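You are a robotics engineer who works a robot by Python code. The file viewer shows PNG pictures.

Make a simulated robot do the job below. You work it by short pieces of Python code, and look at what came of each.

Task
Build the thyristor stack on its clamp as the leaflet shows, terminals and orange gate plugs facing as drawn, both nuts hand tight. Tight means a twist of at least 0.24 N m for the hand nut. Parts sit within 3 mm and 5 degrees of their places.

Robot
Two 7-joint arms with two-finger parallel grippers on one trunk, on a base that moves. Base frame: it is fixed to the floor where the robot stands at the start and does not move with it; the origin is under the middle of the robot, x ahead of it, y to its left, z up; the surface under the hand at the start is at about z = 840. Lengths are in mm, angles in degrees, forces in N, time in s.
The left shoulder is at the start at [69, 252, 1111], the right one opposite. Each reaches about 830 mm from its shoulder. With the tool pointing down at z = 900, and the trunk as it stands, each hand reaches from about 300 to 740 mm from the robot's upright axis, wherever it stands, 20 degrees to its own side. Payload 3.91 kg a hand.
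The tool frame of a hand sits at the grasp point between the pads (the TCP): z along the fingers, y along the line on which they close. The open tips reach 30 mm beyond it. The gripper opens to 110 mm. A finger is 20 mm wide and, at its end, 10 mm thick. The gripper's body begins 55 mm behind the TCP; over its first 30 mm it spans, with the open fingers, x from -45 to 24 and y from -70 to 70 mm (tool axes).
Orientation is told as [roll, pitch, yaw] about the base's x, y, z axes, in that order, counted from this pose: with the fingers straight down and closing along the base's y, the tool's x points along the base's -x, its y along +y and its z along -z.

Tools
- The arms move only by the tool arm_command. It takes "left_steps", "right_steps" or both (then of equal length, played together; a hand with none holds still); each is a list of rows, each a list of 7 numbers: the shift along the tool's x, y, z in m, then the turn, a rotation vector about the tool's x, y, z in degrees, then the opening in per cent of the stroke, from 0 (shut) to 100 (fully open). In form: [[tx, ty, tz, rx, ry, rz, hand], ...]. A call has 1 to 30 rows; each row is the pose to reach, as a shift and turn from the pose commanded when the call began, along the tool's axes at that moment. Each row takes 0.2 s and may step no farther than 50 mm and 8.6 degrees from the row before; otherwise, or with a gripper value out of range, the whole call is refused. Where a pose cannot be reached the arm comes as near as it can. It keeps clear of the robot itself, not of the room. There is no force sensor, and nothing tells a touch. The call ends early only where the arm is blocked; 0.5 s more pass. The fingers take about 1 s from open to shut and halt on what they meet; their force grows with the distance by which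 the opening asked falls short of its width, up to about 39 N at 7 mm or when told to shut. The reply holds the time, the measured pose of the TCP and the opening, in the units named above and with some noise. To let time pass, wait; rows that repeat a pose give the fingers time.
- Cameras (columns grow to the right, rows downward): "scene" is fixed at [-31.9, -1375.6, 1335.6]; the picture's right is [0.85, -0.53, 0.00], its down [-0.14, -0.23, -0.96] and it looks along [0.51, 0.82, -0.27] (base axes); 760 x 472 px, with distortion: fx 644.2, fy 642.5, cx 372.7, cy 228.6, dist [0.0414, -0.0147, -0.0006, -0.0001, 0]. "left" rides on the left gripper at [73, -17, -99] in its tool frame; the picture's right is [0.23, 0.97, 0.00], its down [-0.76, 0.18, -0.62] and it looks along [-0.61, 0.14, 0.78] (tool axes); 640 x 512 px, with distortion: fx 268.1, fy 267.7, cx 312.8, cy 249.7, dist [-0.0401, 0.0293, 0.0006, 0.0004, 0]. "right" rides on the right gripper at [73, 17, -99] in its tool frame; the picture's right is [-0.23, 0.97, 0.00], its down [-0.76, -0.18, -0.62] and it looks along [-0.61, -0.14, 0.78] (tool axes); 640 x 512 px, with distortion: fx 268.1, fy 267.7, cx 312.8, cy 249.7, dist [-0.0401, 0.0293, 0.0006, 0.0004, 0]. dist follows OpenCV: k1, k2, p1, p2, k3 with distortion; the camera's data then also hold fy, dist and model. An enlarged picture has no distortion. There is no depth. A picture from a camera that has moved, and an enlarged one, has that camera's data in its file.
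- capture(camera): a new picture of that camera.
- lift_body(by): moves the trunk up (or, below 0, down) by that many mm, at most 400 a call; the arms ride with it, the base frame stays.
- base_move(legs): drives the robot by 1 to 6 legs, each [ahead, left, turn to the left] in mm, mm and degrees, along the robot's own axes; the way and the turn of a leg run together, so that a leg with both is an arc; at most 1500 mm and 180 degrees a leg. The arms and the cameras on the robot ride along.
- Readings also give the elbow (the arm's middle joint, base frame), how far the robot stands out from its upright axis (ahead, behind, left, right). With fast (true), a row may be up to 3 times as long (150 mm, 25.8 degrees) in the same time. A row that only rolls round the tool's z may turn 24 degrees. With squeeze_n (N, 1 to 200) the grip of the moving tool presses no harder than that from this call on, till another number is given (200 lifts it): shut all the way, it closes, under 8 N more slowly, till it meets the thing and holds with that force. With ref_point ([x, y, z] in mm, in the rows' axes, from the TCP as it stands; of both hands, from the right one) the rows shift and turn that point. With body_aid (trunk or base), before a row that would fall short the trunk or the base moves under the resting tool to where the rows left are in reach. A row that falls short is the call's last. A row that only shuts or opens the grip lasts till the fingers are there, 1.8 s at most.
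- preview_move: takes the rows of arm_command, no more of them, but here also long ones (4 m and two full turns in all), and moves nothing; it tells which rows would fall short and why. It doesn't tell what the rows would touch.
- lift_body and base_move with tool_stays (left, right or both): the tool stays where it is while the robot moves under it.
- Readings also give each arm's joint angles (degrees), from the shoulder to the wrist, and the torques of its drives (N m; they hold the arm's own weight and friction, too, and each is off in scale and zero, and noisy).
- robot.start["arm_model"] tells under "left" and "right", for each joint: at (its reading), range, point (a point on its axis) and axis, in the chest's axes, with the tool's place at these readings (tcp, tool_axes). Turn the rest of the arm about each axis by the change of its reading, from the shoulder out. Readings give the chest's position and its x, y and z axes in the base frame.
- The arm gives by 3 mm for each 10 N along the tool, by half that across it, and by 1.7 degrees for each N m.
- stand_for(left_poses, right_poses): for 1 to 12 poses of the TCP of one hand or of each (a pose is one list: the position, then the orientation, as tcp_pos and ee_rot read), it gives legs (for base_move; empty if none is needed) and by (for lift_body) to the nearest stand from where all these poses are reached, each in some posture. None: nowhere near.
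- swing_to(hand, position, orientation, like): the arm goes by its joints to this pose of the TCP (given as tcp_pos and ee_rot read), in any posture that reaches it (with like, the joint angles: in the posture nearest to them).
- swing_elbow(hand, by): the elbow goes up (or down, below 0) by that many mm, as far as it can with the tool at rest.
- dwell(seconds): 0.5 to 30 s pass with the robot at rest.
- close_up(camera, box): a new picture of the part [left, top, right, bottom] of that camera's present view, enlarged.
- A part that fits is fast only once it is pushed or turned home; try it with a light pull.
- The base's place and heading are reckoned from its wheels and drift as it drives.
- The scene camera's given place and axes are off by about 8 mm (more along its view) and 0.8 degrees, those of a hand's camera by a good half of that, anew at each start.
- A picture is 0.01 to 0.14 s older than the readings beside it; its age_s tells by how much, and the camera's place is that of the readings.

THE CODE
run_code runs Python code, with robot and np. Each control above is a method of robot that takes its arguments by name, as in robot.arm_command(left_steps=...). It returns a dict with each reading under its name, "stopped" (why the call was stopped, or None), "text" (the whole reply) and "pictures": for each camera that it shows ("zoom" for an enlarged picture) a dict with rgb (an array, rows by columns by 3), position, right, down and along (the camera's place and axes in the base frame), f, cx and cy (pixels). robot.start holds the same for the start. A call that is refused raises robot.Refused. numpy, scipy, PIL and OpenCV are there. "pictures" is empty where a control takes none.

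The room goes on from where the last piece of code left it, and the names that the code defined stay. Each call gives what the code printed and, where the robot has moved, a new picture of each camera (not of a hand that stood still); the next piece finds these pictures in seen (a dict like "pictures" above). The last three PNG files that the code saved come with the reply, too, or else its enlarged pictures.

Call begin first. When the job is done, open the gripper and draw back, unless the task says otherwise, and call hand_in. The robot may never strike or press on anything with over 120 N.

Request:
begin()

```text
The code runs in /workdir/runs/start0.
clock: 0.0
left_tcp_pos: [431.9, -9.9, 1211.5]
left_ee_rot: [0.0, 0.0, -0.1]
left_grip_width: 110.1
left_joint angles: [145.6, 6.5, -72.7, 78.8, -65.9, 113.2, -98.5]
left_joint torques: [19.34, 2.86, 5.02, -2.5, 0.23, -0.08, -0.04]
left_elbow: [366.3, 259.7, 1268.5]
right_tcp_pos: [364.0, -413.0, 1167.2]
right_ee_rot: [0.0, -0.1, 0.0]
right_grip_width: 110.0
right_joint angles: [29.3, 117.5, 25.7, 110.1, 125.4, -102.0, 30.2]
right_joint torques: [8.12, 9.0, 8.92, -3.41, 0.0, 0.01, 0.11]
right_elbow: [94.8, -541.5, 1273.6]
trunk travel left (down, up): [-375.0, 139.0]
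robot x, y, heading: [2.0, 2.1, 0.0]
stands out: [479.0, 300.0, 332.0, 620.0]
chest position: [50.9, -0.4, 1120.5]
chest axes: [[0.8749, 0.0, -0.4843], [0.0, 1.0, 0.0], [0.4843, 0.0, 0.8749]]
at 0 s; pictures: scene, right, left
```

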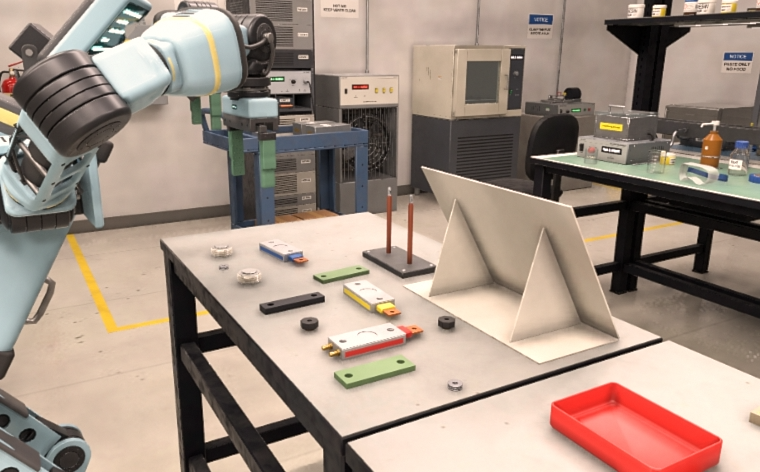

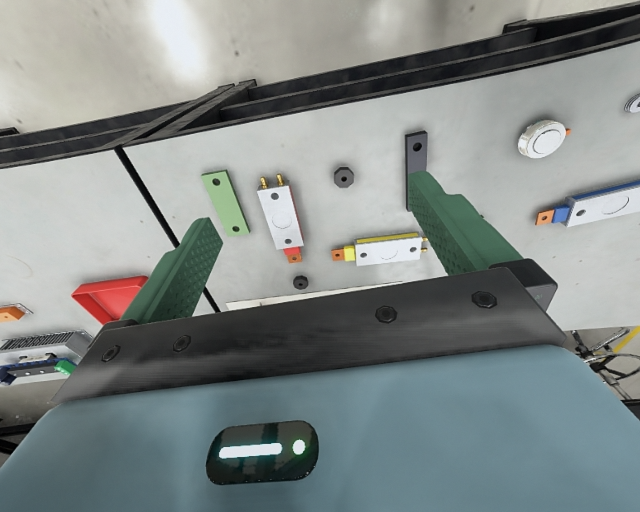

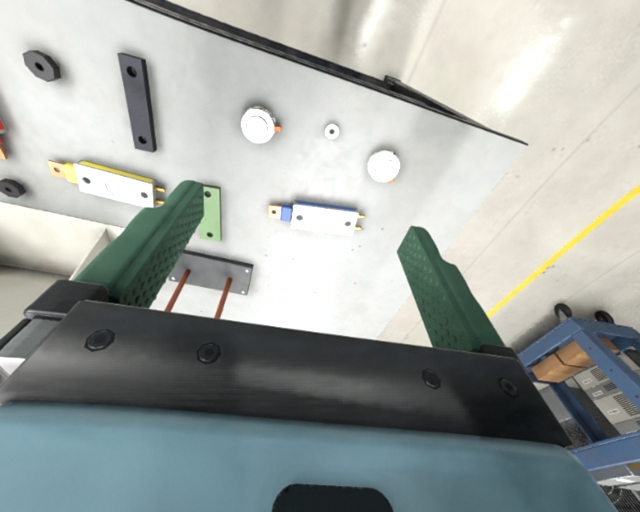

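```python
import json
s=robot.start
for k,v in s.items():
    if k not in('pictures','text'): print(k,v)
for k,p in s['pictures'].items():
    print(k,{a:(b if a!='rgb' else b.shape) for a,b in p.items()})
print([m for m in dir(robot) if not m.startswith('_')])
r=robot.close_up(camera='scene',box=[180,150,480,400])
r=robot.close_up(camera='scene',box=[380,140,680,400])
```

```text
stopped None
clock 0.0
left_tcp_pos [431.9, -9.9, 1211.5]
left_ee_rot [0.0, 0.0, -0.1]
left_grip_width 110.1
left_joint angles [145.6, 6.5, -72.7, 78.8, -65.9, 113.2, -98.5]
left_joint torques [19.34, 2.86, 5.02, -2.5, 0.23, -0.08, -0.04]
left_elbow [366.3, 259.7, 1268.5]
right_tcp_pos [364.0, -413.0, 1167.2]
right_ee_rot [0.0, -0.1, 0.0]
right_grip_width 110.0
right_joint angles [29.3, 117.5, 25.7, 110.1, 125.4, -102.0, 30.2]
right_joint torques [8.12, 9.0, 8.92, -3.41, 0.0, 0.01, 0.11]
right_elbow [94.8, -541.5, 1273.6]
trunk travel left (down, up) [-375.0, 139.0]
robot x, y, heading [2.0, 2.1, 0.0]
stands out [479.0, 300.0, 332.0, 620.0]
chest position [50.9, -0.4, 1120.5]
chest axes [[0.8749, 0.0, -0.4843], [0.0, 1.0, 0.0], [0.4843, 0.0, 0.8749]]
arm_model {'left': {'at': [145.56, 6.49, -72.7, 78.76, -65.9, 113.24, -98.54], 'range': [[-66.0, 170.0], [-23.0, 147.0], [-147.0, 147.0], [2.0, 144.0], [-164.0, 164.0], [-115.0, 115.0], [-172.0, 172.0]], 'point': [[20.0, 182.0, 0.0], [20.0, 252.0, 0.0], [76.1, 263.3, 81.8], [201.5, 261.1, 280.4], [212.1, 180.7, 343.5], [197.2, -9.1, 429.6], [223.8, -9.1, 381.4]], 'axis': [[0.0, -1.0, 0.0], [-0.8247, 0.0, 0.5655], [-0.5619, -0.113, -0.8195], [0.8064, -0.2954, -0.5122], [0.0712, 0.9085, -0.4119], [0.8652, 0.1493, 0.4788], [-0.4842, 0.0003, 0.8749]], 'slides': [False, False, False, False, False, False, False], 'tcp': [289.2, -9.1, 263.3], 'tool_axes':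 [[-0.8749, -0.0008, -0.4842], [-0.0006, 1.0, -0.0007], [0.4842, -0.0003, -0.8749]]}, 'right': {'at': [29.29, 117.48, 25.75, 110.05, 125.41, -101.98, 30.22], 'range': [[-66.0, 170.0], [-23.0, 147.0], [-147.0, 147.0], [2.0, 144.0], [-164.0, 164.0], [-115.0, 115.0], [-172.0, 172.0]], 'point': [[20.0, -182.0, 0.0], [20.0, -252.0, 0.0], [-2.5, -340.6, 40.2], [-37.2, -541.2, 157.2], [25.3, -515.8, 234.7], [158.6, -412.9, 358.3], [185.3, -412.9, 310.2]], 'axis': [[0.0, -1.0, 0.0], [-0.8722, 0.0, -0.4892], [-0.2257, -0.8872, 0.4025], [-0.7698, 0.4156, 0.4844], [0.6383, 0.4925, 0.5917], [0.4401, -0.864, 0.2445], [0.4854, -0.0001, -0.8743]], 'slides': [False, False, False, False, False, False, False], 'tcp': [250.9, -412.9, 192.2], 'tool_axes': [[-0.8743, -0.0002, -0.4854], [-0.0001, 1.0, -0.0002], [0.4854, -0.0001, -0.8743]]}}
scene {'position': array([  -31.9, -1375.6,  1335.6]), 'right': array([ 0.8468, -0.5319,  0.    ]), 'down': array([-0.1428, -0.2273, -0.9633]), 'along': array([ 0.5124,  0.8157, -0.2684]), 'f': 644.2, 'cx': 372.7, 'cy': 228.6, 'fy': 642.5, 'dist': array([ 0.0414, -0.0147, -0.0006, -0.0001,  0.    ]), 'model': 'radial', 'age_s': 0.047, 'rgb': (472, 760, 3)}
right {'position': array([ 291.6, -396.3, 1263. ]), 'right': array([0.2273, 0.9738, 0.    ]), 'down': array([ 0.7611, -0.1776,  0.6239]), 'along': array([ 0.6075, -0.1418, -0.7815]), 'f': 268.1, 'cx': 312.8, 'cy': 249.7, 'fy': 267.7, 'dist': array([-0.0401,  0.0293,  0.0006,  0.0004,  0.    ]), 'model': 'radial', 'age_s': 0.017, 'rgb': (512, 640, 3)}
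left {'position': array([ 358.6,  -26.3, 1310.7]), 'right': array([-2.272e-01,  9.739e-01, -3.000e-04]), 'down': array([0.7618, 0.1779, 0.6229]), 'along': array([ 0.6066,  0.1414, -0.7822]), 'f': 268.1, 'cx': 312.8, 'cy': 249.7, 'fy': 267.7, 'dist': array([-0.0401,  0.0293,  0.0006,  0.0004,  0.    ]), 'model': 'radial', 'age_s': 0.036, 'rgb': (512, 640, 3)}
['Refused', 'start']
at 0 s; pictures: 002_zoom.png, 003_zoom.png
```

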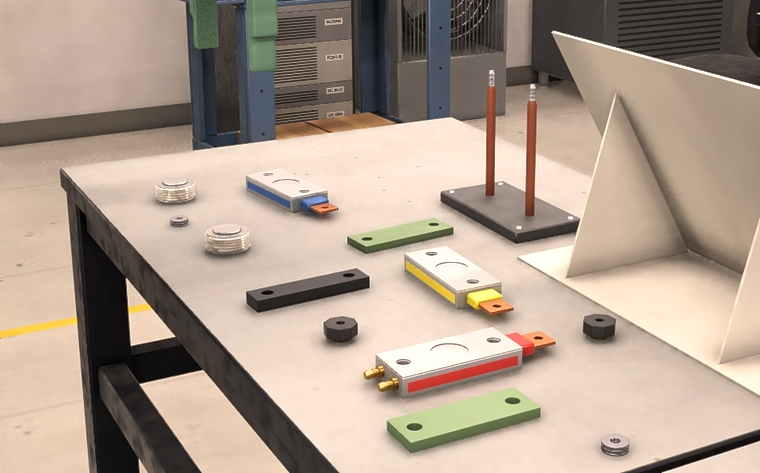

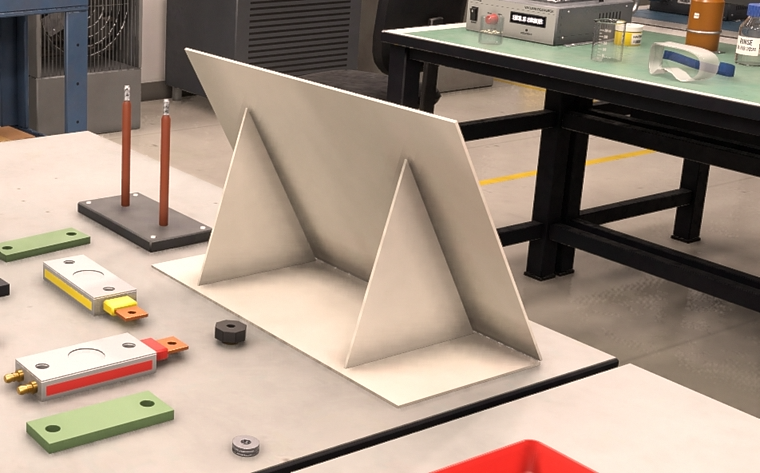

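```python
import cv2, numpy as np
from scipy.spatial.transform import Rotation as Rot
from PIL import Image
np.set_printoptions(precision=1,suppress=True,linewidth=160)
def Kof(p): return np.array([[p['f'],0,p['cx']],[0,p.get('fy',p['f']),p['cy']],[0,0,1.]])
def Dof(p):
    d=p.get('dist',None)
    return np.zeros(5) if d is None else np.array(d,float)
def Rc(p): return np.array([p['right'],p['down'],p['along']],float).T
def ray(p,u,v):
    n=cv2.undistortPoints(np.array([[[u,v]]],float),Kof(p),Dof(p))[0,0]
    d=Rc(p)@np.array([n[0],n[1],1.]); return np.array(p['position'],float),d/np.linalg.norm(d)
def onz(p,u,v,z=840):
    o,d=ray(p,u,v); return o+d*(z-o[2])/d[2]
def proj(p,X):
    X=np.atleast_2d(np.array(X,float)); c=(X-np.array(p['position']))@Rc(p)
    uv,_=cv2.projectPoints(c,np.zeros(3),np.zeros(3),Kof(p),Dof(p)); return uv[:,0]
def tri(obs):
    A=np.zeros((3,3));b=np.zeros(3)
    for p,u,v in obs:
        o,d=ray(p,u,v);M=np.eye(3)-np.outer(d,d);A+=M;b+=M@o
    X=np.linalg.solve(A,b)
    return X,[float(np.linalg.norm(np.cross(X-ray(p,u,v)[0],ray(p,u,v)[1]))) for p,u,v in obs]
P0=robot.start['pictures']
S=P0['scene']
for n,(u,v) in dict(stand_footFL=(404,286),stand_footFR=(540,362),stand_backR=(661,339),boardbotR=(617,340),table_FL=(161,240),table_BL=(368,212),table_FR=(343,438),clampL=(363,256),clampR=(405,277),greenA=(375,373),red=(367,343),yellow=(370,298),blue=(282,252),black=(292,303),greenB=(341,274),nutA=(310,324),nutB=(446,323),sprA=(455,386),sprB=(224,267),thyA=(249,278),thyB=(221,252)).items():
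    print(n,onz(S,u,v))
L=P0['left'];R=P0['right']
for n,(u,v) in dict(thyA=(258,125),thyB=(384,166),spr=(332,131),blue=(325,218),yellow=(115,186),black=(137,102),nutA=(42,66),nutB=(11,187),clamp=(210,272),tablecorner=(527,143)).items(): print('L',n,onz(L,u,v))
for n,(u,v) in dict(thyA=(542,139),green=(225,203),red=(280,217),yellow=(388,250),nutA=(343,177),nutB=(300,283)).items(): print('R',n,onz(R,u,v))
# board top corners
for u,v,y in[(422,167,-250),(575,205,-600)]:
    o,d=ray(S,u,v)
    for yy in (-150,-200,-250,-300,-550,-600,-650): print(u,v,o+d*(yy-o[1])/d[1])
```

```text
stand_footFL [ 724.3 -299.5  840. ]
stand_footFR [ 711.9 -706.8  840. ]
stand_backR [ 957.6 -756.1  840. ]
boardbotR [ 888.5 -718.5  840. ]
table_FL [372.2 335.6 840. ]
table_BL [1005.9  304.4  840. ]
table_FR [ 332.3 -722.1  840. ]
clampL [758.5 -72.  840. ]
clampR [ 759.  -253.6  840. ]
greenA [ 462.5 -595.4  840. ]
red [ 508.5 -496.6  840. ]
yellow [ 624.7 -319.8  840. ]
blue [601.9  65.2 840. ]
black [ 476.8 -258.8  840. ]
greenB [ 646.6 -159.2  840. ]
nutA [ 460.8 -371.   840. ]
nutB [ 678.9 -502.5  840. ]
sprA [ 544.  -694.5  840. ]
sprB [437.8  30.6 840. ]
thyA [459.  -72.5 840. ]
thyB [471.6 147.3 840. ]
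L thyA [487.8 -89.  840. ]
L thyB [505.9 140.  840. ]
L spr [469.5  32.3 840. ]
L blue [636.8  64.2 840. ]
L yellow [ 657.7 -344.8  840. ]
L black [ 496.3 -278.8  840. ]
L nutA [ 480.8 -400.8  840. ]
L nutB [ 705.1 -533.3  840. ]
L clamp [ 847.4 -167.8  840. ]
L tablecorner [410.8 363.9 840. ]
R thyA [488.4 -82.1 840. ]
R green [ 481.1 -601.1  840. ]
R red [ 531.5 -514.3  840. ]
R yellow [ 655.8 -324.9  840. ]
R nutA [ 480.8 -388.9  840. ]
R nutB [ 707.1 -522.8  840. ]
422 167 [ 876.9 -150.  1064.7]
422 167 [ 839.8 -200.  1075.8]
422 167 [ 802.8 -250.  1086.8]
422 167 [ 765.7 -300.  1097.9]
422 167 [ 580.3 -550.  1153.1]
422 167 [ 543.2 -600.  1164.2]
422 167 [ 506.1 -650.  1175.2]
575 205 [1426.4 -150.   901. ]
575 205 [1366.9 -200.   918.7]
575 205 [1307.5 -250.   936.4]
575 205 [1248.  -300.   954.2]
575 205 [ 950.5 -550.  1042.8]
575 205 [ 891.  -600.  1060.5]
575 205 [ 831.5 -650.  1078.3]
at 0 s; pictures: none, as the robot has not moved
```

```python
R0=np.array([[-1,0,0],[0,1,0],[0,0,-1.]])
def RM(rpy): return Rot.from_euler('xyz',rpy,degrees=True).as_matrix()@R0
def RPY(M): return Rot.from_matrix(M@R0.T).as_euler('xyz',degrees=True)
ST={'last':robot.start}
CMD={}
def sync(r=None,hands=('left','right')):
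    r=r or ST['last']
    for h in hands:
        g=CMD[h][2] if h in CMD else 100
        CMD[h]=[np.array(r[h+'_tcp_pos'],float),RM(r[h+'_ee_rot']),g]
sync()
def upd(r):
    d=dict(ST['last']); d.update(r); ST['last']=d; return r
def show(h,r=None):
    r=r or ST['last']
    print(h,'pos',r[h+'_tcp_pos'],'rot',r[h+'_ee_rot'],'w',r[h+'_grip_width'],'q',r[h+'_joint angles'],'stop',r.get('stopped'),'t',r.get('clock'))
def mkrows(h,wps,step=40,astep=7.5):
    p0,M0,g0=CMD[h]; rows=[]; pp,MM,gg=p0,M0,g0; poses=[]
    for wp in wps:
        p=pp if wp[0] is None else np.array(wp[0],float)
        M=MM if wp[1] is None else (np.array(wp[1]) if np.ndim(wp[1])==2 else RM(wp[1]))
        g=gg if len(wp)<3 or wp[2] is None else wp[2]
        rv=Rot.from_matrix(MM.T@M).as_rotvec()
        n=max(1,int(np.ceil(np.linalg.norm(p-pp)/step-1e-6)),int(np.ceil(np.degrees(np.linalg.norm(rv))/astep-1e-6)))
        for i in range(1,n+1):
            t=i/n; poses.append((pp+(p-pp)*t,MM@Rot.from_rotvec(rv*t).as_matrix(),g))
        pp,MM,gg=p,M,g
    return poses
def torows(h,poses):
    p0,M0,_=CMD[h]
    return [list(map(float,M0.T@(p-p0)/1000))+list(map(float,np.degrees(Rot.from_matrix(M0.T@M).as_rotvec())))+[float(g)] for p,M,g in poses]
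def path(h,wps,step=40,astep=7.5,quiet=False,**kw):
    poses=mkrows(h,wps,step,astep)
    while poses:
        n=min(30,len(poses))
        # keep total turn under 170 deg per call
        while n>1 and max(np.degrees(Rot.from_matrix(CMD[h][1].T@q[1]).magnitude()) for q in poses[:n])>170: n-=1
        ch,poses=poses[:n],poses[n:]
        r=upd(robot.arm_command(**{h+'_steps':torows(h,ch)},**kw))
        CMD[h]=[ch[-1][0],ch[-1][1],ch[-1][2]]
        if r['stopped']:
            print('STOPPED',r['stopped']); print(r['text']); sync(r,(h,)); break
    if not quiet:
        show(h); print('   err',np.array(r[h+'_tcp_pos'])-CMD[h][0],np.degrees(Rot.from_matrix(RM(r[h+'_ee_rot'])@CMD[h][1].T).as_rotvec()))
    return r
def go(h,p=None,o=None,g=None,**kw): return path(h,[(p,o,g)],**kw)
def prev(h,wps,step=1e4,astep=90):
    r=robot.preview_move(**{h+'_steps':torows(h,mkrows(h,wps,step,astep))}); print(r['text']); return r
def cap(c): 
    r=robot.capture(camera=c); return r['pictures'][c]
def zoom(c,box):
    r=robot.close_up(camera=c,box=[int(b) for b in box]); return r['pictures']['zoom']
def save(p,name,flip=False):
    a=p['rgb'] if isinstance(p,dict) else p
    if flip: a=a[::-1,::-1]
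    Image.fromarray(np.ascontiguousarray(a).astype(np.uint8)).save(name)
for u,v in[(563,312),(603,320),(530,375)]: print(onz(L,u,v,0))
for u,v in[(110,330),(70,238),(200,312),(470,205),(545,210),(620,295),(700,275),(590,240)]: print('S',u,v,onz(S,u,v,0))
prev('left',[([400,150,1250],[0,-40,45])])
```

```text
[1535.  2242.6    0. ]
[1544.8 2611.     0. ]
[2455.9 2722.     0. ]
S 110 330 [ 436.7 1793.9    0. ]
S 70 238 [ 515.3 3636.9    0. ]
S 200 312 [ 877.7 1779.     0. ]
S 470 205 [3666.7 2886.7    0. ]
S 545 210 [4088.4 2400.8    0. ]
S 620 295 [2951.8  766.4    0. ]
S 700 275 [3642.4  728.8    0. ]
S 590 240 [3684. 1586.    0.]
left hand would fall short: row 1 (row 1: the arm would meet the robot's body; short by 136.0 mm and 49.0 degrees; the last pose is in reach with the trunk moved by 100.0 mm; with body_aid the robot looks for a place from which the rows are in reach)
at 0 s; pictures: scene
```

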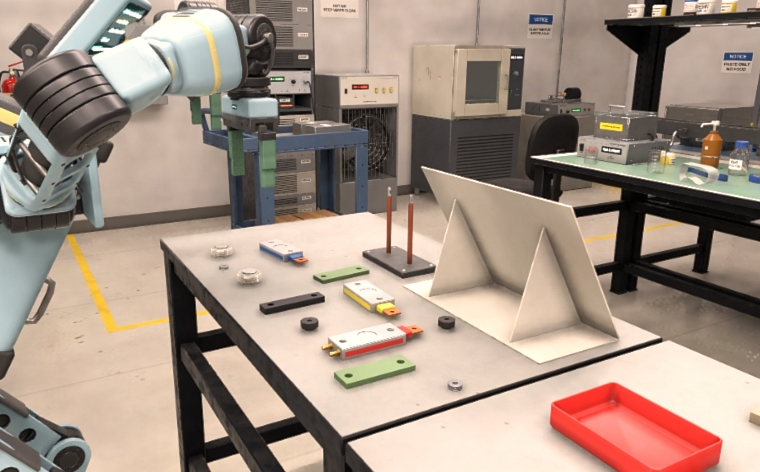

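```python
prev('left',[([620,100,1280],[0,-35,0])])
prev('right',[([600,-413,1300],[0,-35,0])])
z=zoom('right',[480,250,640,420])
```

```text
every row is in reach
every row is in reach
at 0 s; pictures: scene, 008_zoom.png
```

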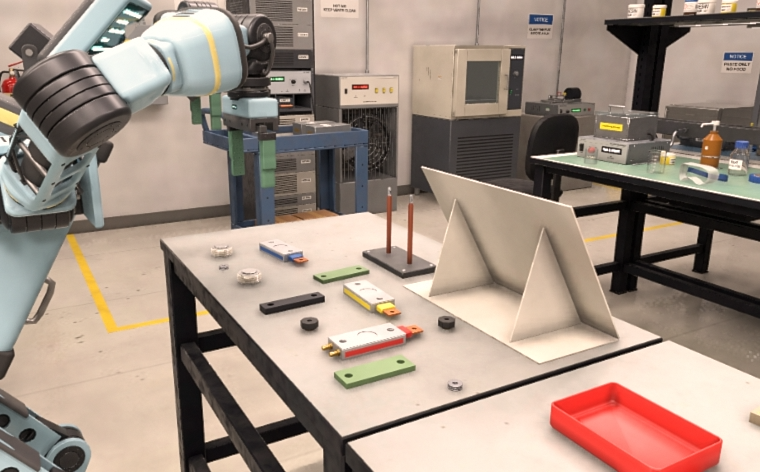

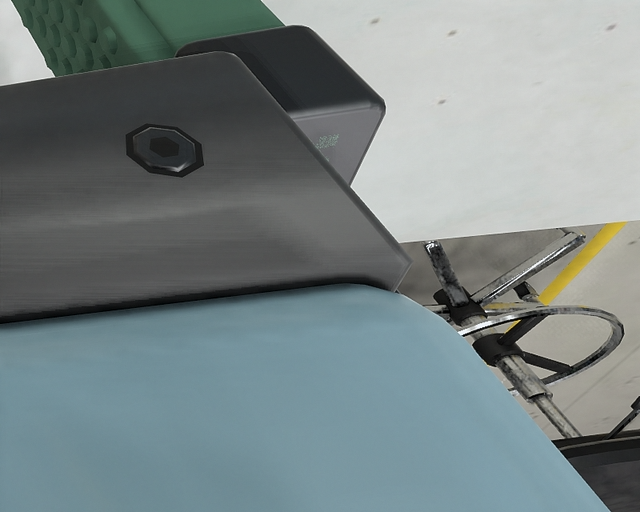

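```python
go('left',[620,100,1280],[0,-35,0])
go('right',[600,-413,1300],[0,-35,0])
save(cap('left'),'l.png',True); save(cap('right'),'r.png',True)
```

```text
left pos [620.5, 101.0, 1278.7] rot [-0.1, -34.9, 0.4] w 110.1 q [152.7, 16.2, -85.3, 66.1, -92.8, 93.6, -129.9] stop None t 1.9
   err [ 0.5  1.  -1.3] [-0.1  0.1  0.3]
right pos [601.1, -412.0, 1302.5] rot [0.2, -34.9, 0.1] w 110.0 q [2.2, 140.2, 41.9, 65.2, 122.8, -75.1, 11.6] stop None t 3.8
   err [1.1 1.  2.5] [0.2 0.1 0.2]
at 4 s; pictures: scene, right, left, l.png, r.png
```

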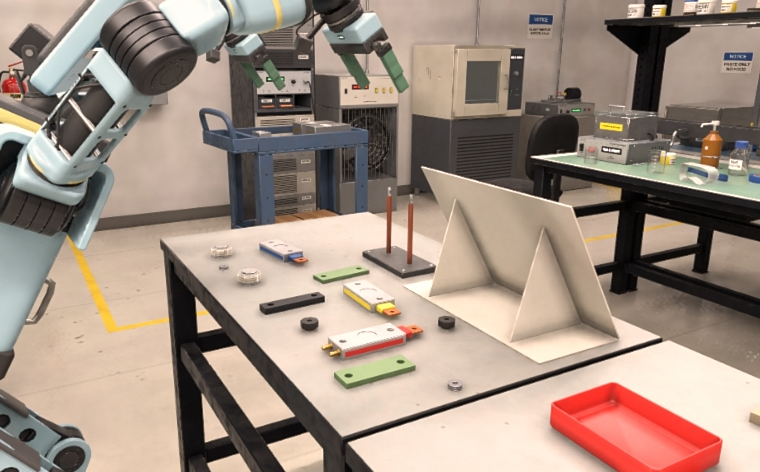

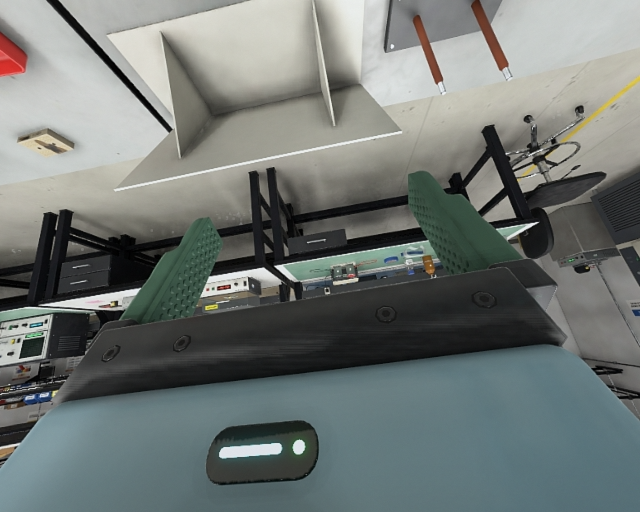

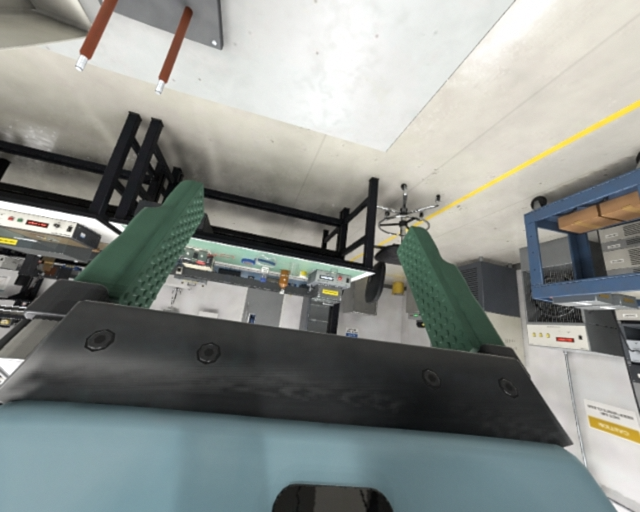

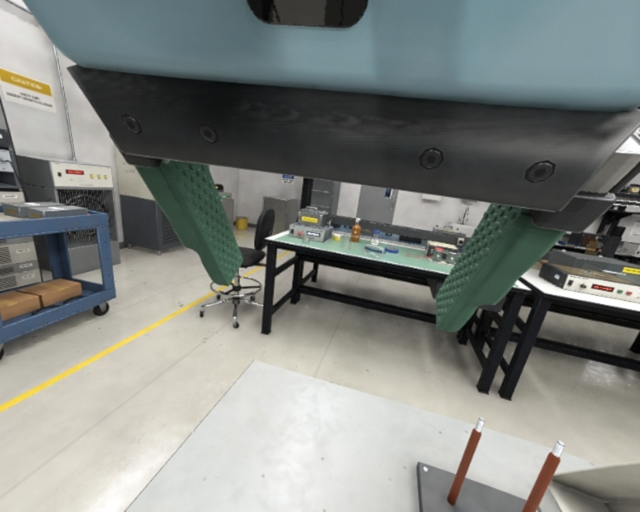

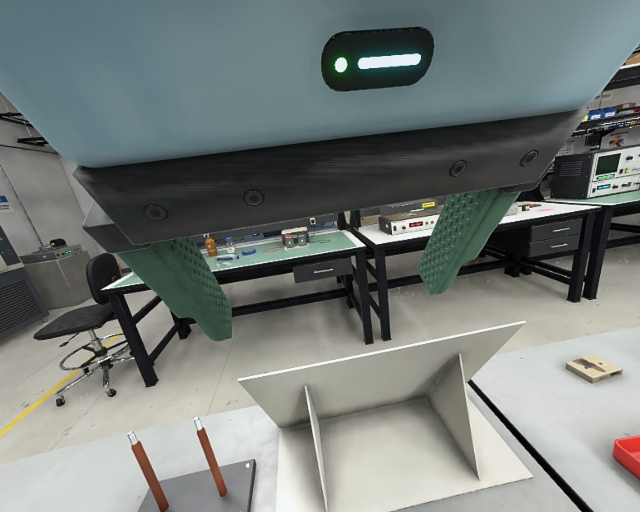

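```python
L1=seen['left'];R1=seen['right']
for u,v in[(373,178),(134,113),(156,120),(405,185),(438,198),(538,203),(640,103)]: print('L',u,v,onz(L1,u,v,0))
for u,v in[(488,126),(253,172),(270,169),(65,210),(530,118)]: print('R',u,v,onz(R1,u,v,0))
print('corner',onz(L1,385,151),onz(R1,0,186))
print(tri([(S,422,167),(R1,402,132)]),tri([(S,575,205),(R1,115,190)]))
print(tri([(L1,160,93),(R1,508,80),(S,389.5,187)]),tri([(L1,79,69),(R1,443,94),(S,411.5,195)]))
```

```text
L 373 178 [2388.6  805.2    0. ]
L 134 113 [ 2281.1 -1067.2     0. ]
L 156 120 [2300.5 -924.3    0. ]
L 405 185 [2378.1 1097.     0. ]
L 438 198 [2451.4 1468.2    0. ]
L 538 203 [2178.3 2239.1    0. ]
L 640 103 [1279.5 1740.7    0. ]
R 488 126 [2416.2  816.5    0. ]
R 253 172 [ 2323.3 -1075.3     0. ]
R 270 169 [2336.4 -930.4    0. ]
R 65 210 [ 2231.9 -2840.     -0. ]
R 530 118 [2437.2 1125.     0. ]
corner [1059.3  323.6  840. ] [  980.3 -1310.8   840. ]
(array([ 775.2, -302.2, 1106.6]), [12.889792484513908, 12.889792484513896]) (array([ 766.2, -708.9, 1104.3]), [6.6115767156774155, 6.611576715677539])
(array([ 830.5, -114.1, 1023.3]), [8.884400239480176, 14.952997888663958, 20.457118291299775]) (array([ 824.4, -210.6, 1024.5]), [9.126681899003943, 12.786754750865025, 19.623745056125202])
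at 4 s; pictures: none, as the robot has not moved
```

```python
go('left',[450,0,1230],[0,-10,0])
go('right',[420,-380,1230],[0,-10,0])
r=upd(robot.base_move(legs=[[-40,0,0],[0,1000,0],[1000,0,0]]))
print(r['text'])
```

```text
left pos [449.8, -0.1, 1230.2] rot [0.1, -9.9, 0.3] w 110.1 q [148.6, 8.0, -73.5, 80.2, -72.7, 111.6, -101.3] stop None t 6.0
   err [-0.2 -0.1  0.2] [0.1 0.1 0.3]
right pos [418.6, -378.8, 1231.6] rot [0.0, -10.3, -0.1] w 110.0 q [22.2, 127.7, 34.7, 100.0, 127.6, -94.9, 28.9] stop None t 7.5
   err [-1.4  1.2  1.6] [-0.  -0.3 -0.1]
clock: 19.8
left_tcp_pos: [405.0, 812.6, 1230.9]
left_ee_rot: [0.1, -9.8, 0.6]
left_grip_width: 110.1
left_joint angles: [148.6, 8.0, -73.5, 80.2, -72.6, 111.6, -101.3]
left_joint torques: [18.83, 2.85, 4.84, -2.8, 0.12, -0.09, -0.05]
left_elbow: [307.1, 1083.9, 1286.6]
right_tcp_pos: [376.6, 435.3, 1231.6]
right_ee_rot: [0.0, -10.1, 0.3]
right_grip_width: 110.0
right_joint angles: [22.1, 127.9, 34.7, 99.8, 127.8, -95.1, 28.8]
right_joint torques: [9.05, 7.4, 8.4, -4.21, -0.07, 0.24, 0.13]
right_elbow: [77.2, 308.8, 1325.8]
trunk travel left (down, up): [-376.0, 138.0]
robot x, y, heading: [-47.9, 812.7, 0.3]
stands out: [484.0, 299.0, 341.0, 584.0]
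chest position: [7.1, 811.7, 1122.7]
chest axes: [[0.8757, 0.0052, -0.4828], [-0.006, 1.0, 0.0], [0.4828, 0.0029, 0.8757]]
stopped in leg 2: the robot was blocked (the scanner: something stands in an arm's way); the commanded pose is now the measured one
at 20 s; pictures: scene, right, left
```

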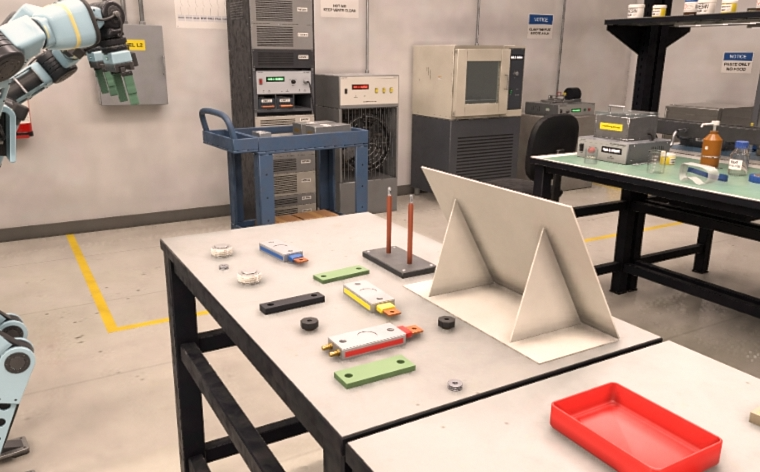

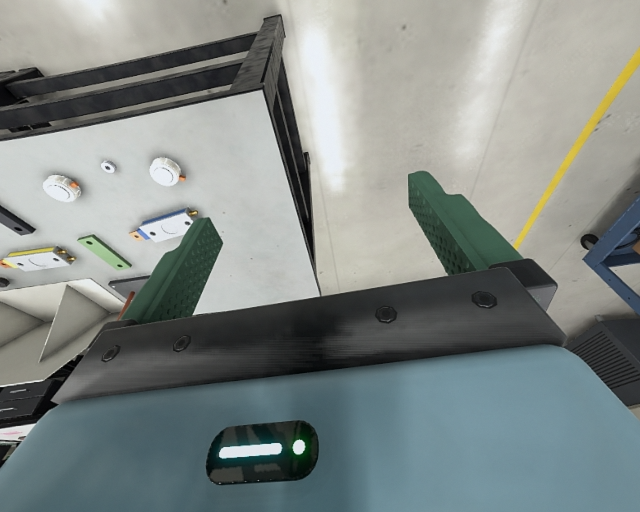

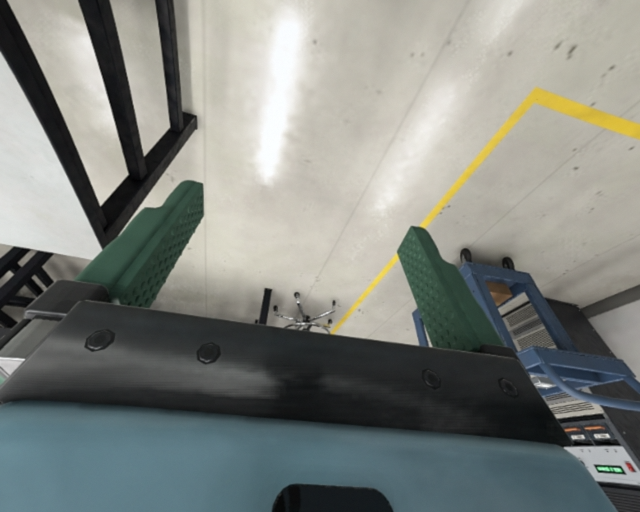

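```python
r=upd(robot.base_move(legs=[[0,-150,0]])); sync(); print(r['robot x, y, heading'],r['stopped'])
p=CMD['left'][0]
prev('left',[(p+[0,50,30],[0,-30,90])],astep=30)
p=CMD['right'][0]
prev('right',[(p+[0,0,30],[0,-30,90])],astep=30)
```

```text
[-45.8, 662.0, 0.2] None
left hand would fall short: row 1, 2, 3, 4 (row 1: the arm would meet the robot's body; short by 12.0 mm and 18.0 degrees; the last pose is in reach with the trunk moved by 50.0 mm; with body_aid the robot looks for a place from which the rows are in reach)
every row is in reach
at 22 s; pictures: scene, right, left
```

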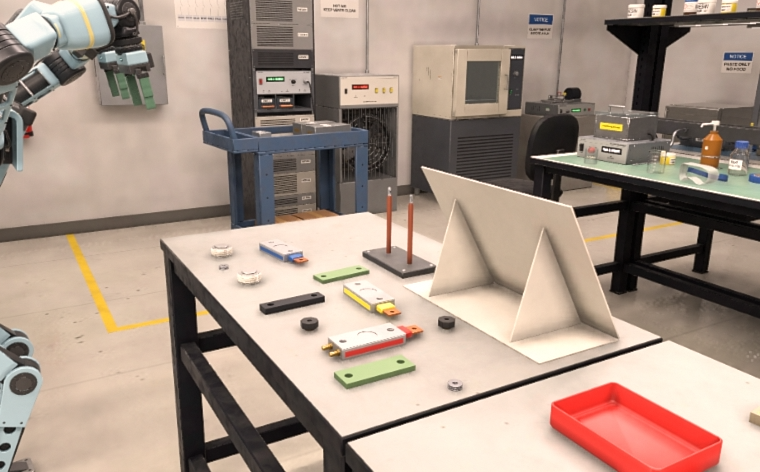

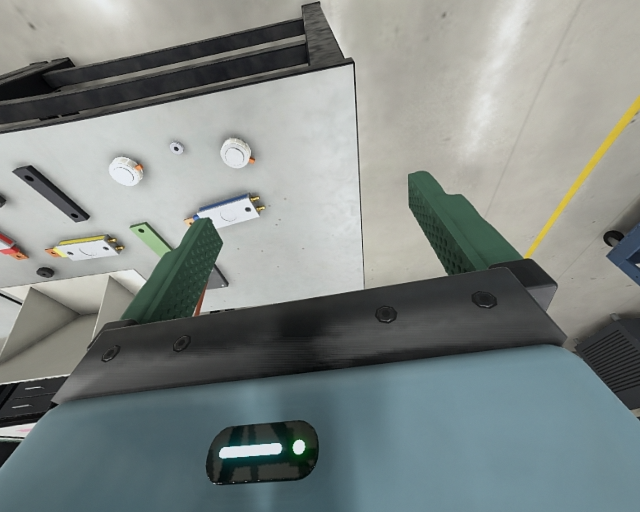

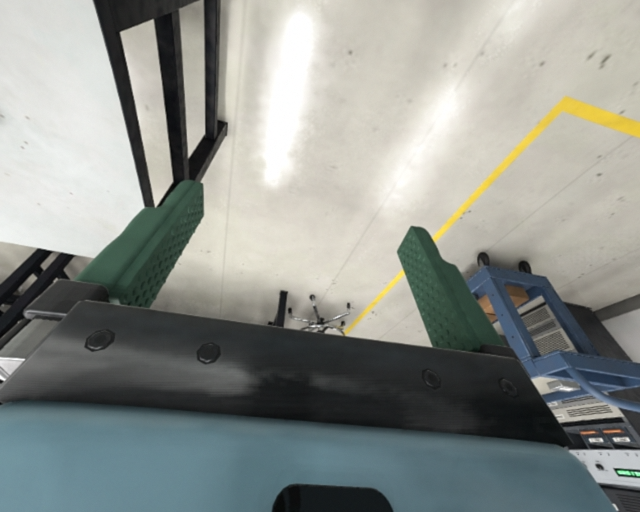

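```python
p=CMD['right'][0].copy()
go('right',p+[0,0,0],[0,-30,100])
save(cap('right'),'r.png',True)
```

```text
right pos [377.6, 288.1, 1231.6] rot [0.1, -30.2, 100.1] w 110.0 q [2.3, 117.6, 53.1, 85.0, 145.8, -105.9, -70.3] stop None t 25.1
   err [ 1.  -1.1 -0.4] [0.2 0.1 0.2]
at 25 s; pictures: scene, right, r.png
```

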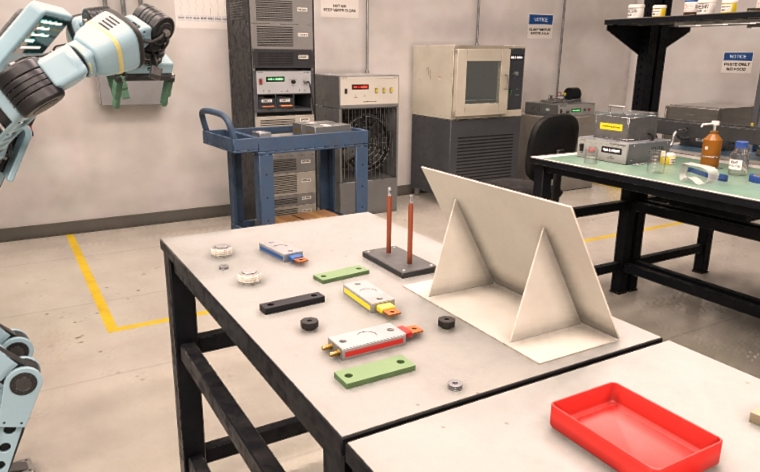

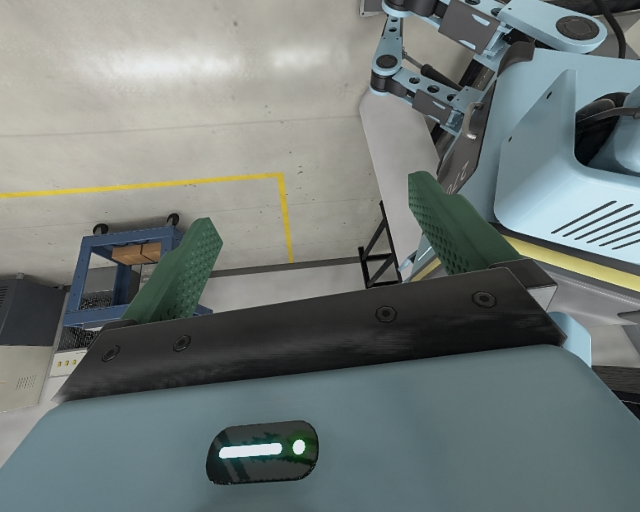

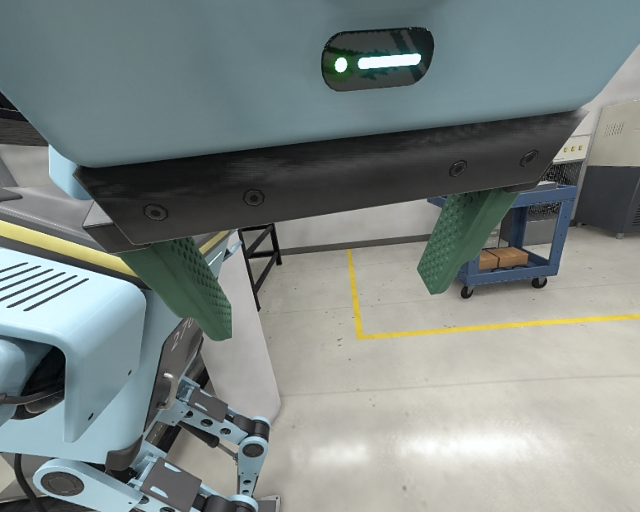

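```python
p=seen['right']
for u,v in[(360,108),(372,88),(382,203),(360,250),(362,14)]: print(onz(p,u,v,0))
print(onz(p,362,14,150))
go('right',[376,285,1232],[0,-10,0])
p=cap('right'); print(onz(p,354,62),onz(p,364,288))
```

```text
[ -15.6 1289.8    0. ]
[ -63.3 1170.6    0. ]
[-386.  2395.3    0. ]
[-346.3 3606.3    0. ]
[ 42.2 831.3  -0. ]
[ 81.9 754.  150. ]
right pos [377.5, 285.5, 1231.8] rot [-0.3, -10.1, -0.2] w 110.0 q [22.1, 127.5, 34.7, 99.6, 127.3, -95.4, 29.1] stop None t 28.4
   err [ 1.5  0.5 -0.2] [-0.3 -0.1 -0.3]
[414.6 354.2 840. ] [1041.9  313.5  840. ]
at 28 s; pictures: scene, right
```

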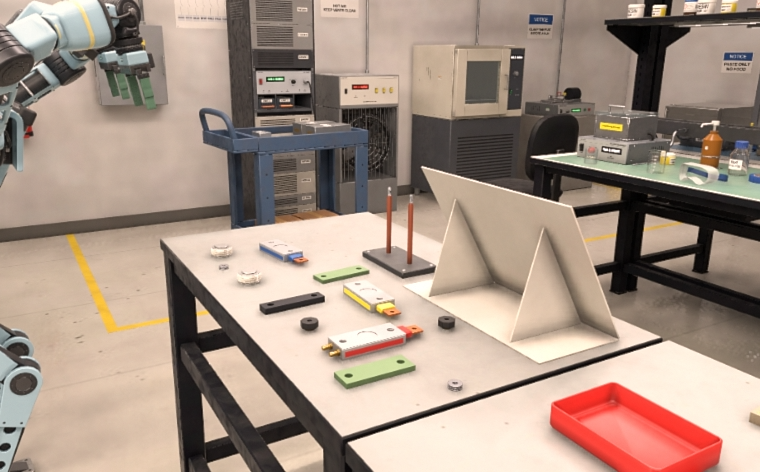

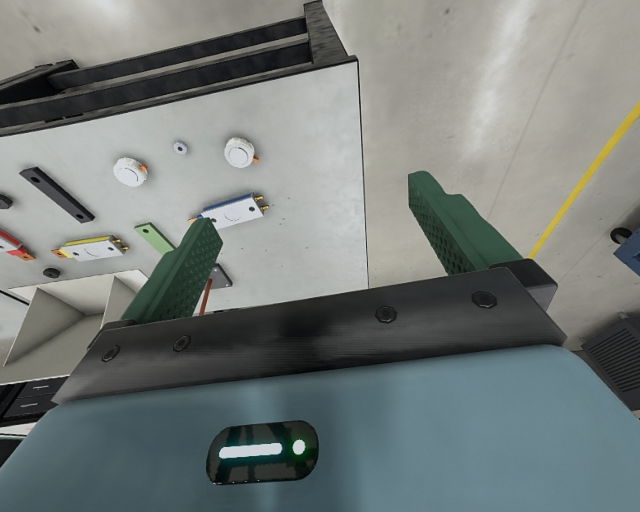

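```python
r=upd(robot.base_move(legs=[[50,100,0],[380,0,0],[300,200,0],[850,0,0]])); sync(); print(r['robot x, y, heading'],r['stopped'])
```

```text
[1534.9, 958.3, -0.2] None
at 38 s; pictures: scene, right, left
```

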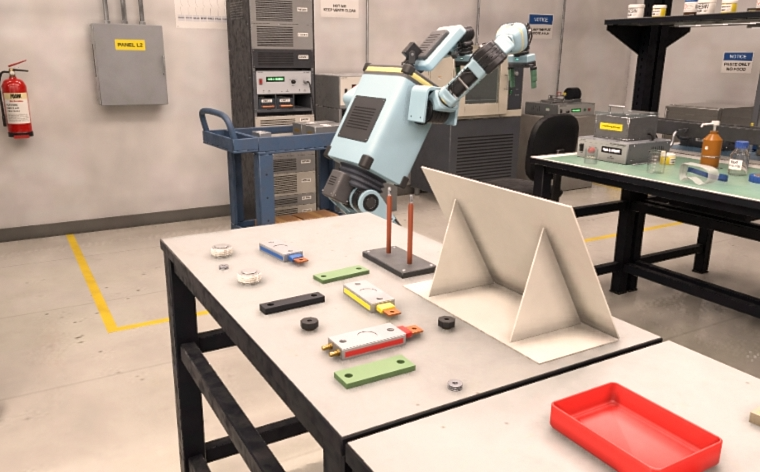

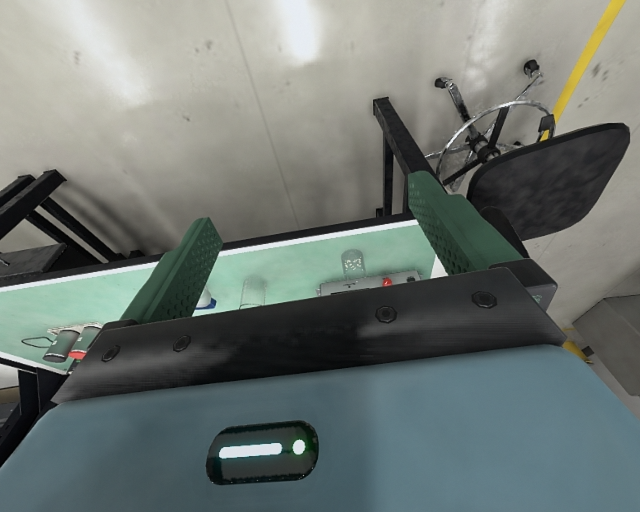

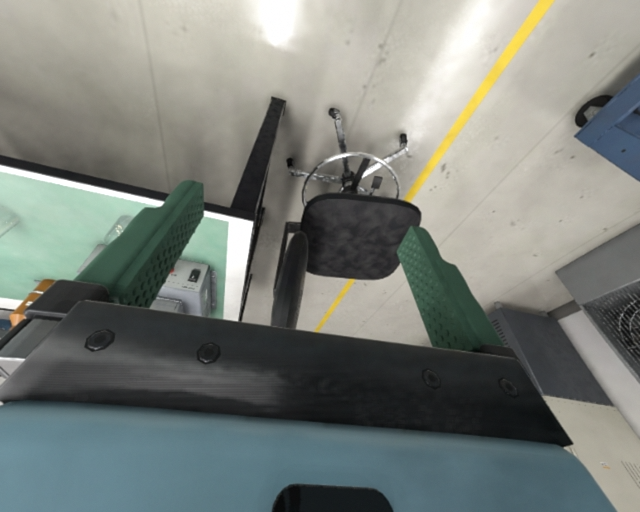

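```python
r=upd(robot.base_move(legs=[[0,0,-90],[0,0,-90],[-130,0,0],[0,1400,0]])); sync(); print(r['robot x, y, heading'],r['stopped']); show('left');show('right')
```

```text
[1641.6, -402.8, -179.1] None
left pos [1193.4, -406.3, 1230.9] rot [0.0, -9.9, -178.8] w 110.1 q [148.7, 8.0, -73.4, 80.1, -72.6, 111.7, -101.3] stop None t 58.6
right pos [1218.6, -24.1, 1231.9] rot [-0.2, -10.2, -179.5] w 110.0 q [22.2, 127.4, 34.8, 99.7, 127.3, -95.4, 29.0] stop None t 58.6
at 59 s; pictures: scene, right, left
```

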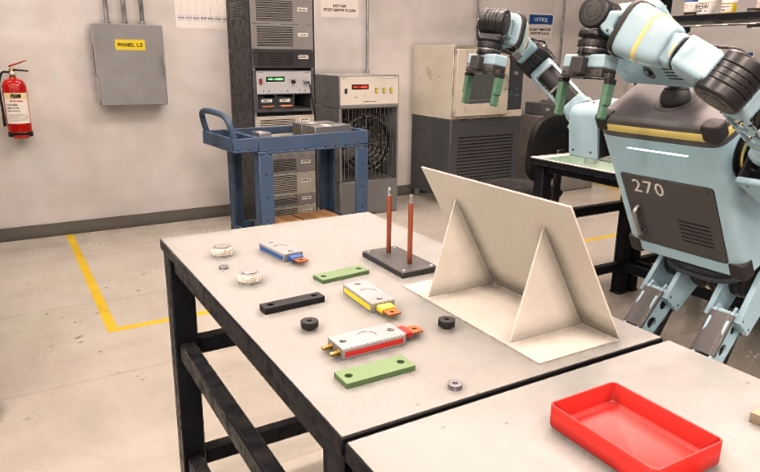

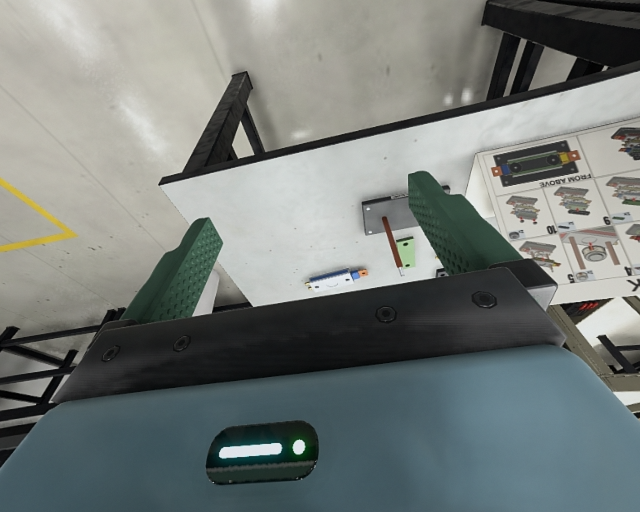

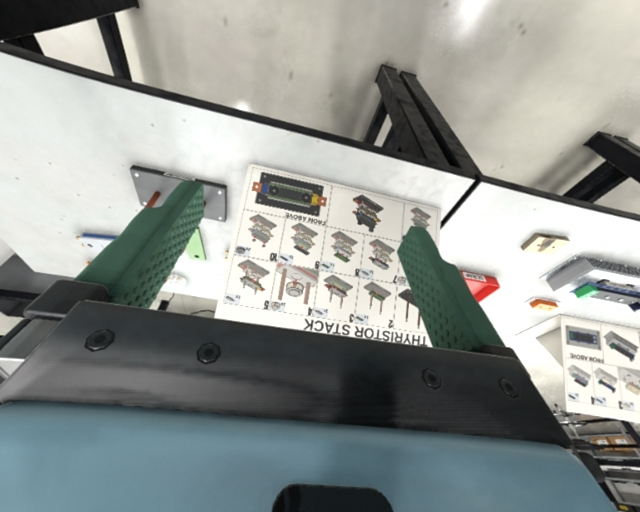

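```python
CAMOFF={'left':np.array([73,-17,-99.]),'right':np.array([73,17,-99.])}
M=RM([0,-40,180]); cam=np.array([1130,-490,1130.]); p=cam-M@CAMOFF['left']; print(p)
r=prev('left',[(p,M)],astep=30)
if 'every row' in r['text']: go('left',p,M)
save(cap('left'),'l.png',True)
```

```text
[1010.4 -507.  1101.1]
every row is in reach
left pos [1012.4, -508.1, 1100.9] rot [0.2, -40.0, 179.9] w 110.1 q [136.6, 25.7, -90.4, 92.2, -110.5, 80.3, -112.6] stop None t 60.5
   err [ 2.  -1.1 -0.2] [-0.2  0.   0. ]
at 60 s; pictures: scene, left, l.png
```

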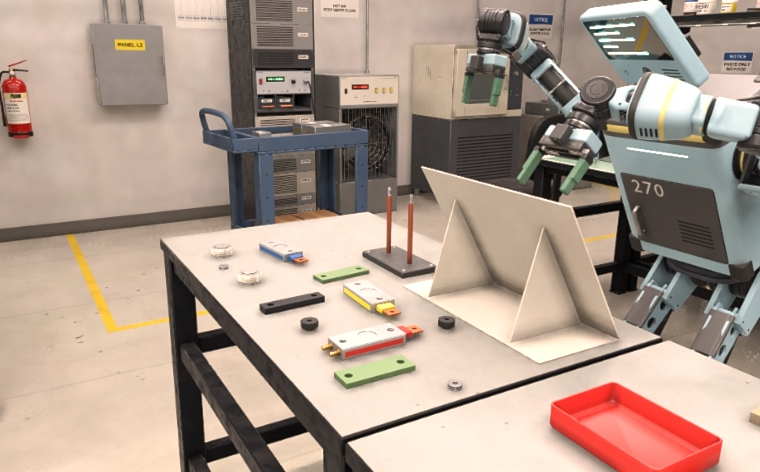

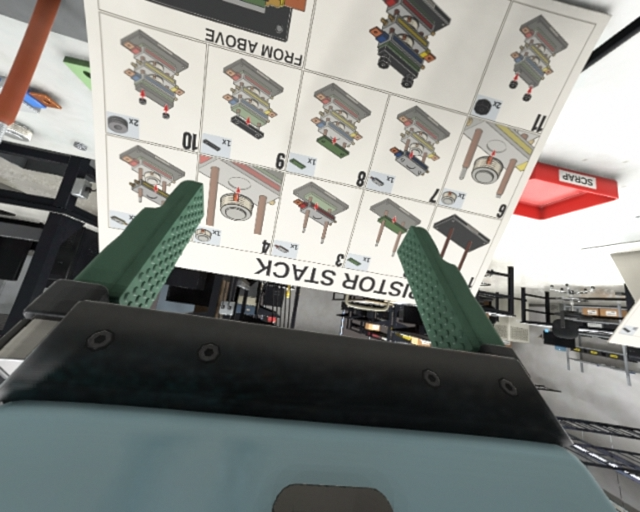

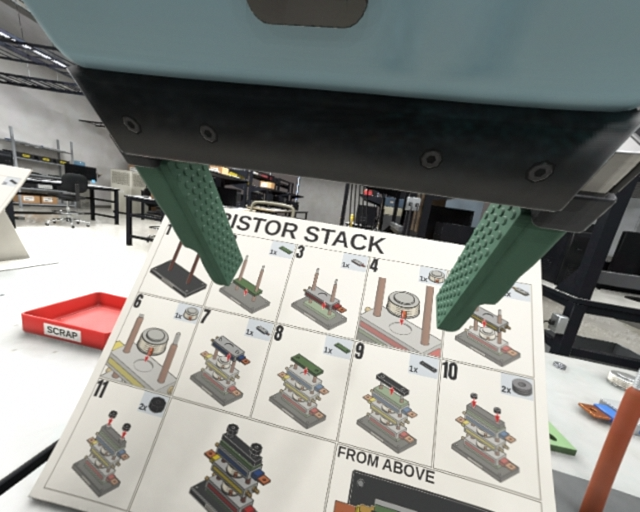

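```python
def virt(p,along,up,f=None,size=None,center=None):
    # re-project picture p (no distortion) to a virtual camera at the same place
    a=np.array(along,float);a/=np.linalg.norm(a); d=-(np.array(up,float)-a*np.dot(up,a));d/=np.linalg.norm(d); rt=np.cross(d,a)
    Rv=np.array([rt,d,a]).T
    H=Rv.T@Rc(p)@np.linalg.inv(Kof(p)); h,w=p['rgb'].shape[:2]
    c=np.array([[0,0,1],[w,0,1],[w,h,1],[0,h,1.]]).T; q=H@c; q=q[:2]/q[2]
    lo,hi=q.min(1),q.max(1); s=(size or 900)/max(hi-lo)
    Kv=np.array([[s,0,-lo[0]*s],[0,s,-lo[1]*s],[0,0,1]])
    out=cv2.warpPerspective(p['rgb'],Kv@H,(int((hi-lo)[0]*s),int((hi-lo)[1]*s)),flags=cv2.INTER_CUBIC)
    return dict(rgb=out,position=p['position'],right=rt,down=d,along=a,f=s,fy=s,cx=Kv[0,2],cy=Kv[1,2])
NB=[-0.9,0,-0.44]
z=zoom('left',[270,165,400,275]); print({k:v for k,v in z.items() if k!='rgb'})
save(virt(z,NB,[0,0,1]),'a.png')
save(virt(zoom('left',[180,145,310,255]),NB,[0,0,1]),'b.png')
save(virt(zoom('left',[430,105,560,215]),NB,[0,0,1]),'c.png')
```

```text
{'position': array([1129.6, -490.9, 1131.3]), 'right': array([ 0.2, -1. , -0.1]), 'down': array([-0.2, -0.2,  1. ]), 'along': array([-1. , -0.1, -0.2]), 'f': 1237.9, 'cx': 216.5, 'cy': 394.5, 'age_s': 0.039}
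at 60 s; pictures: a.png, b.png, c.png
```

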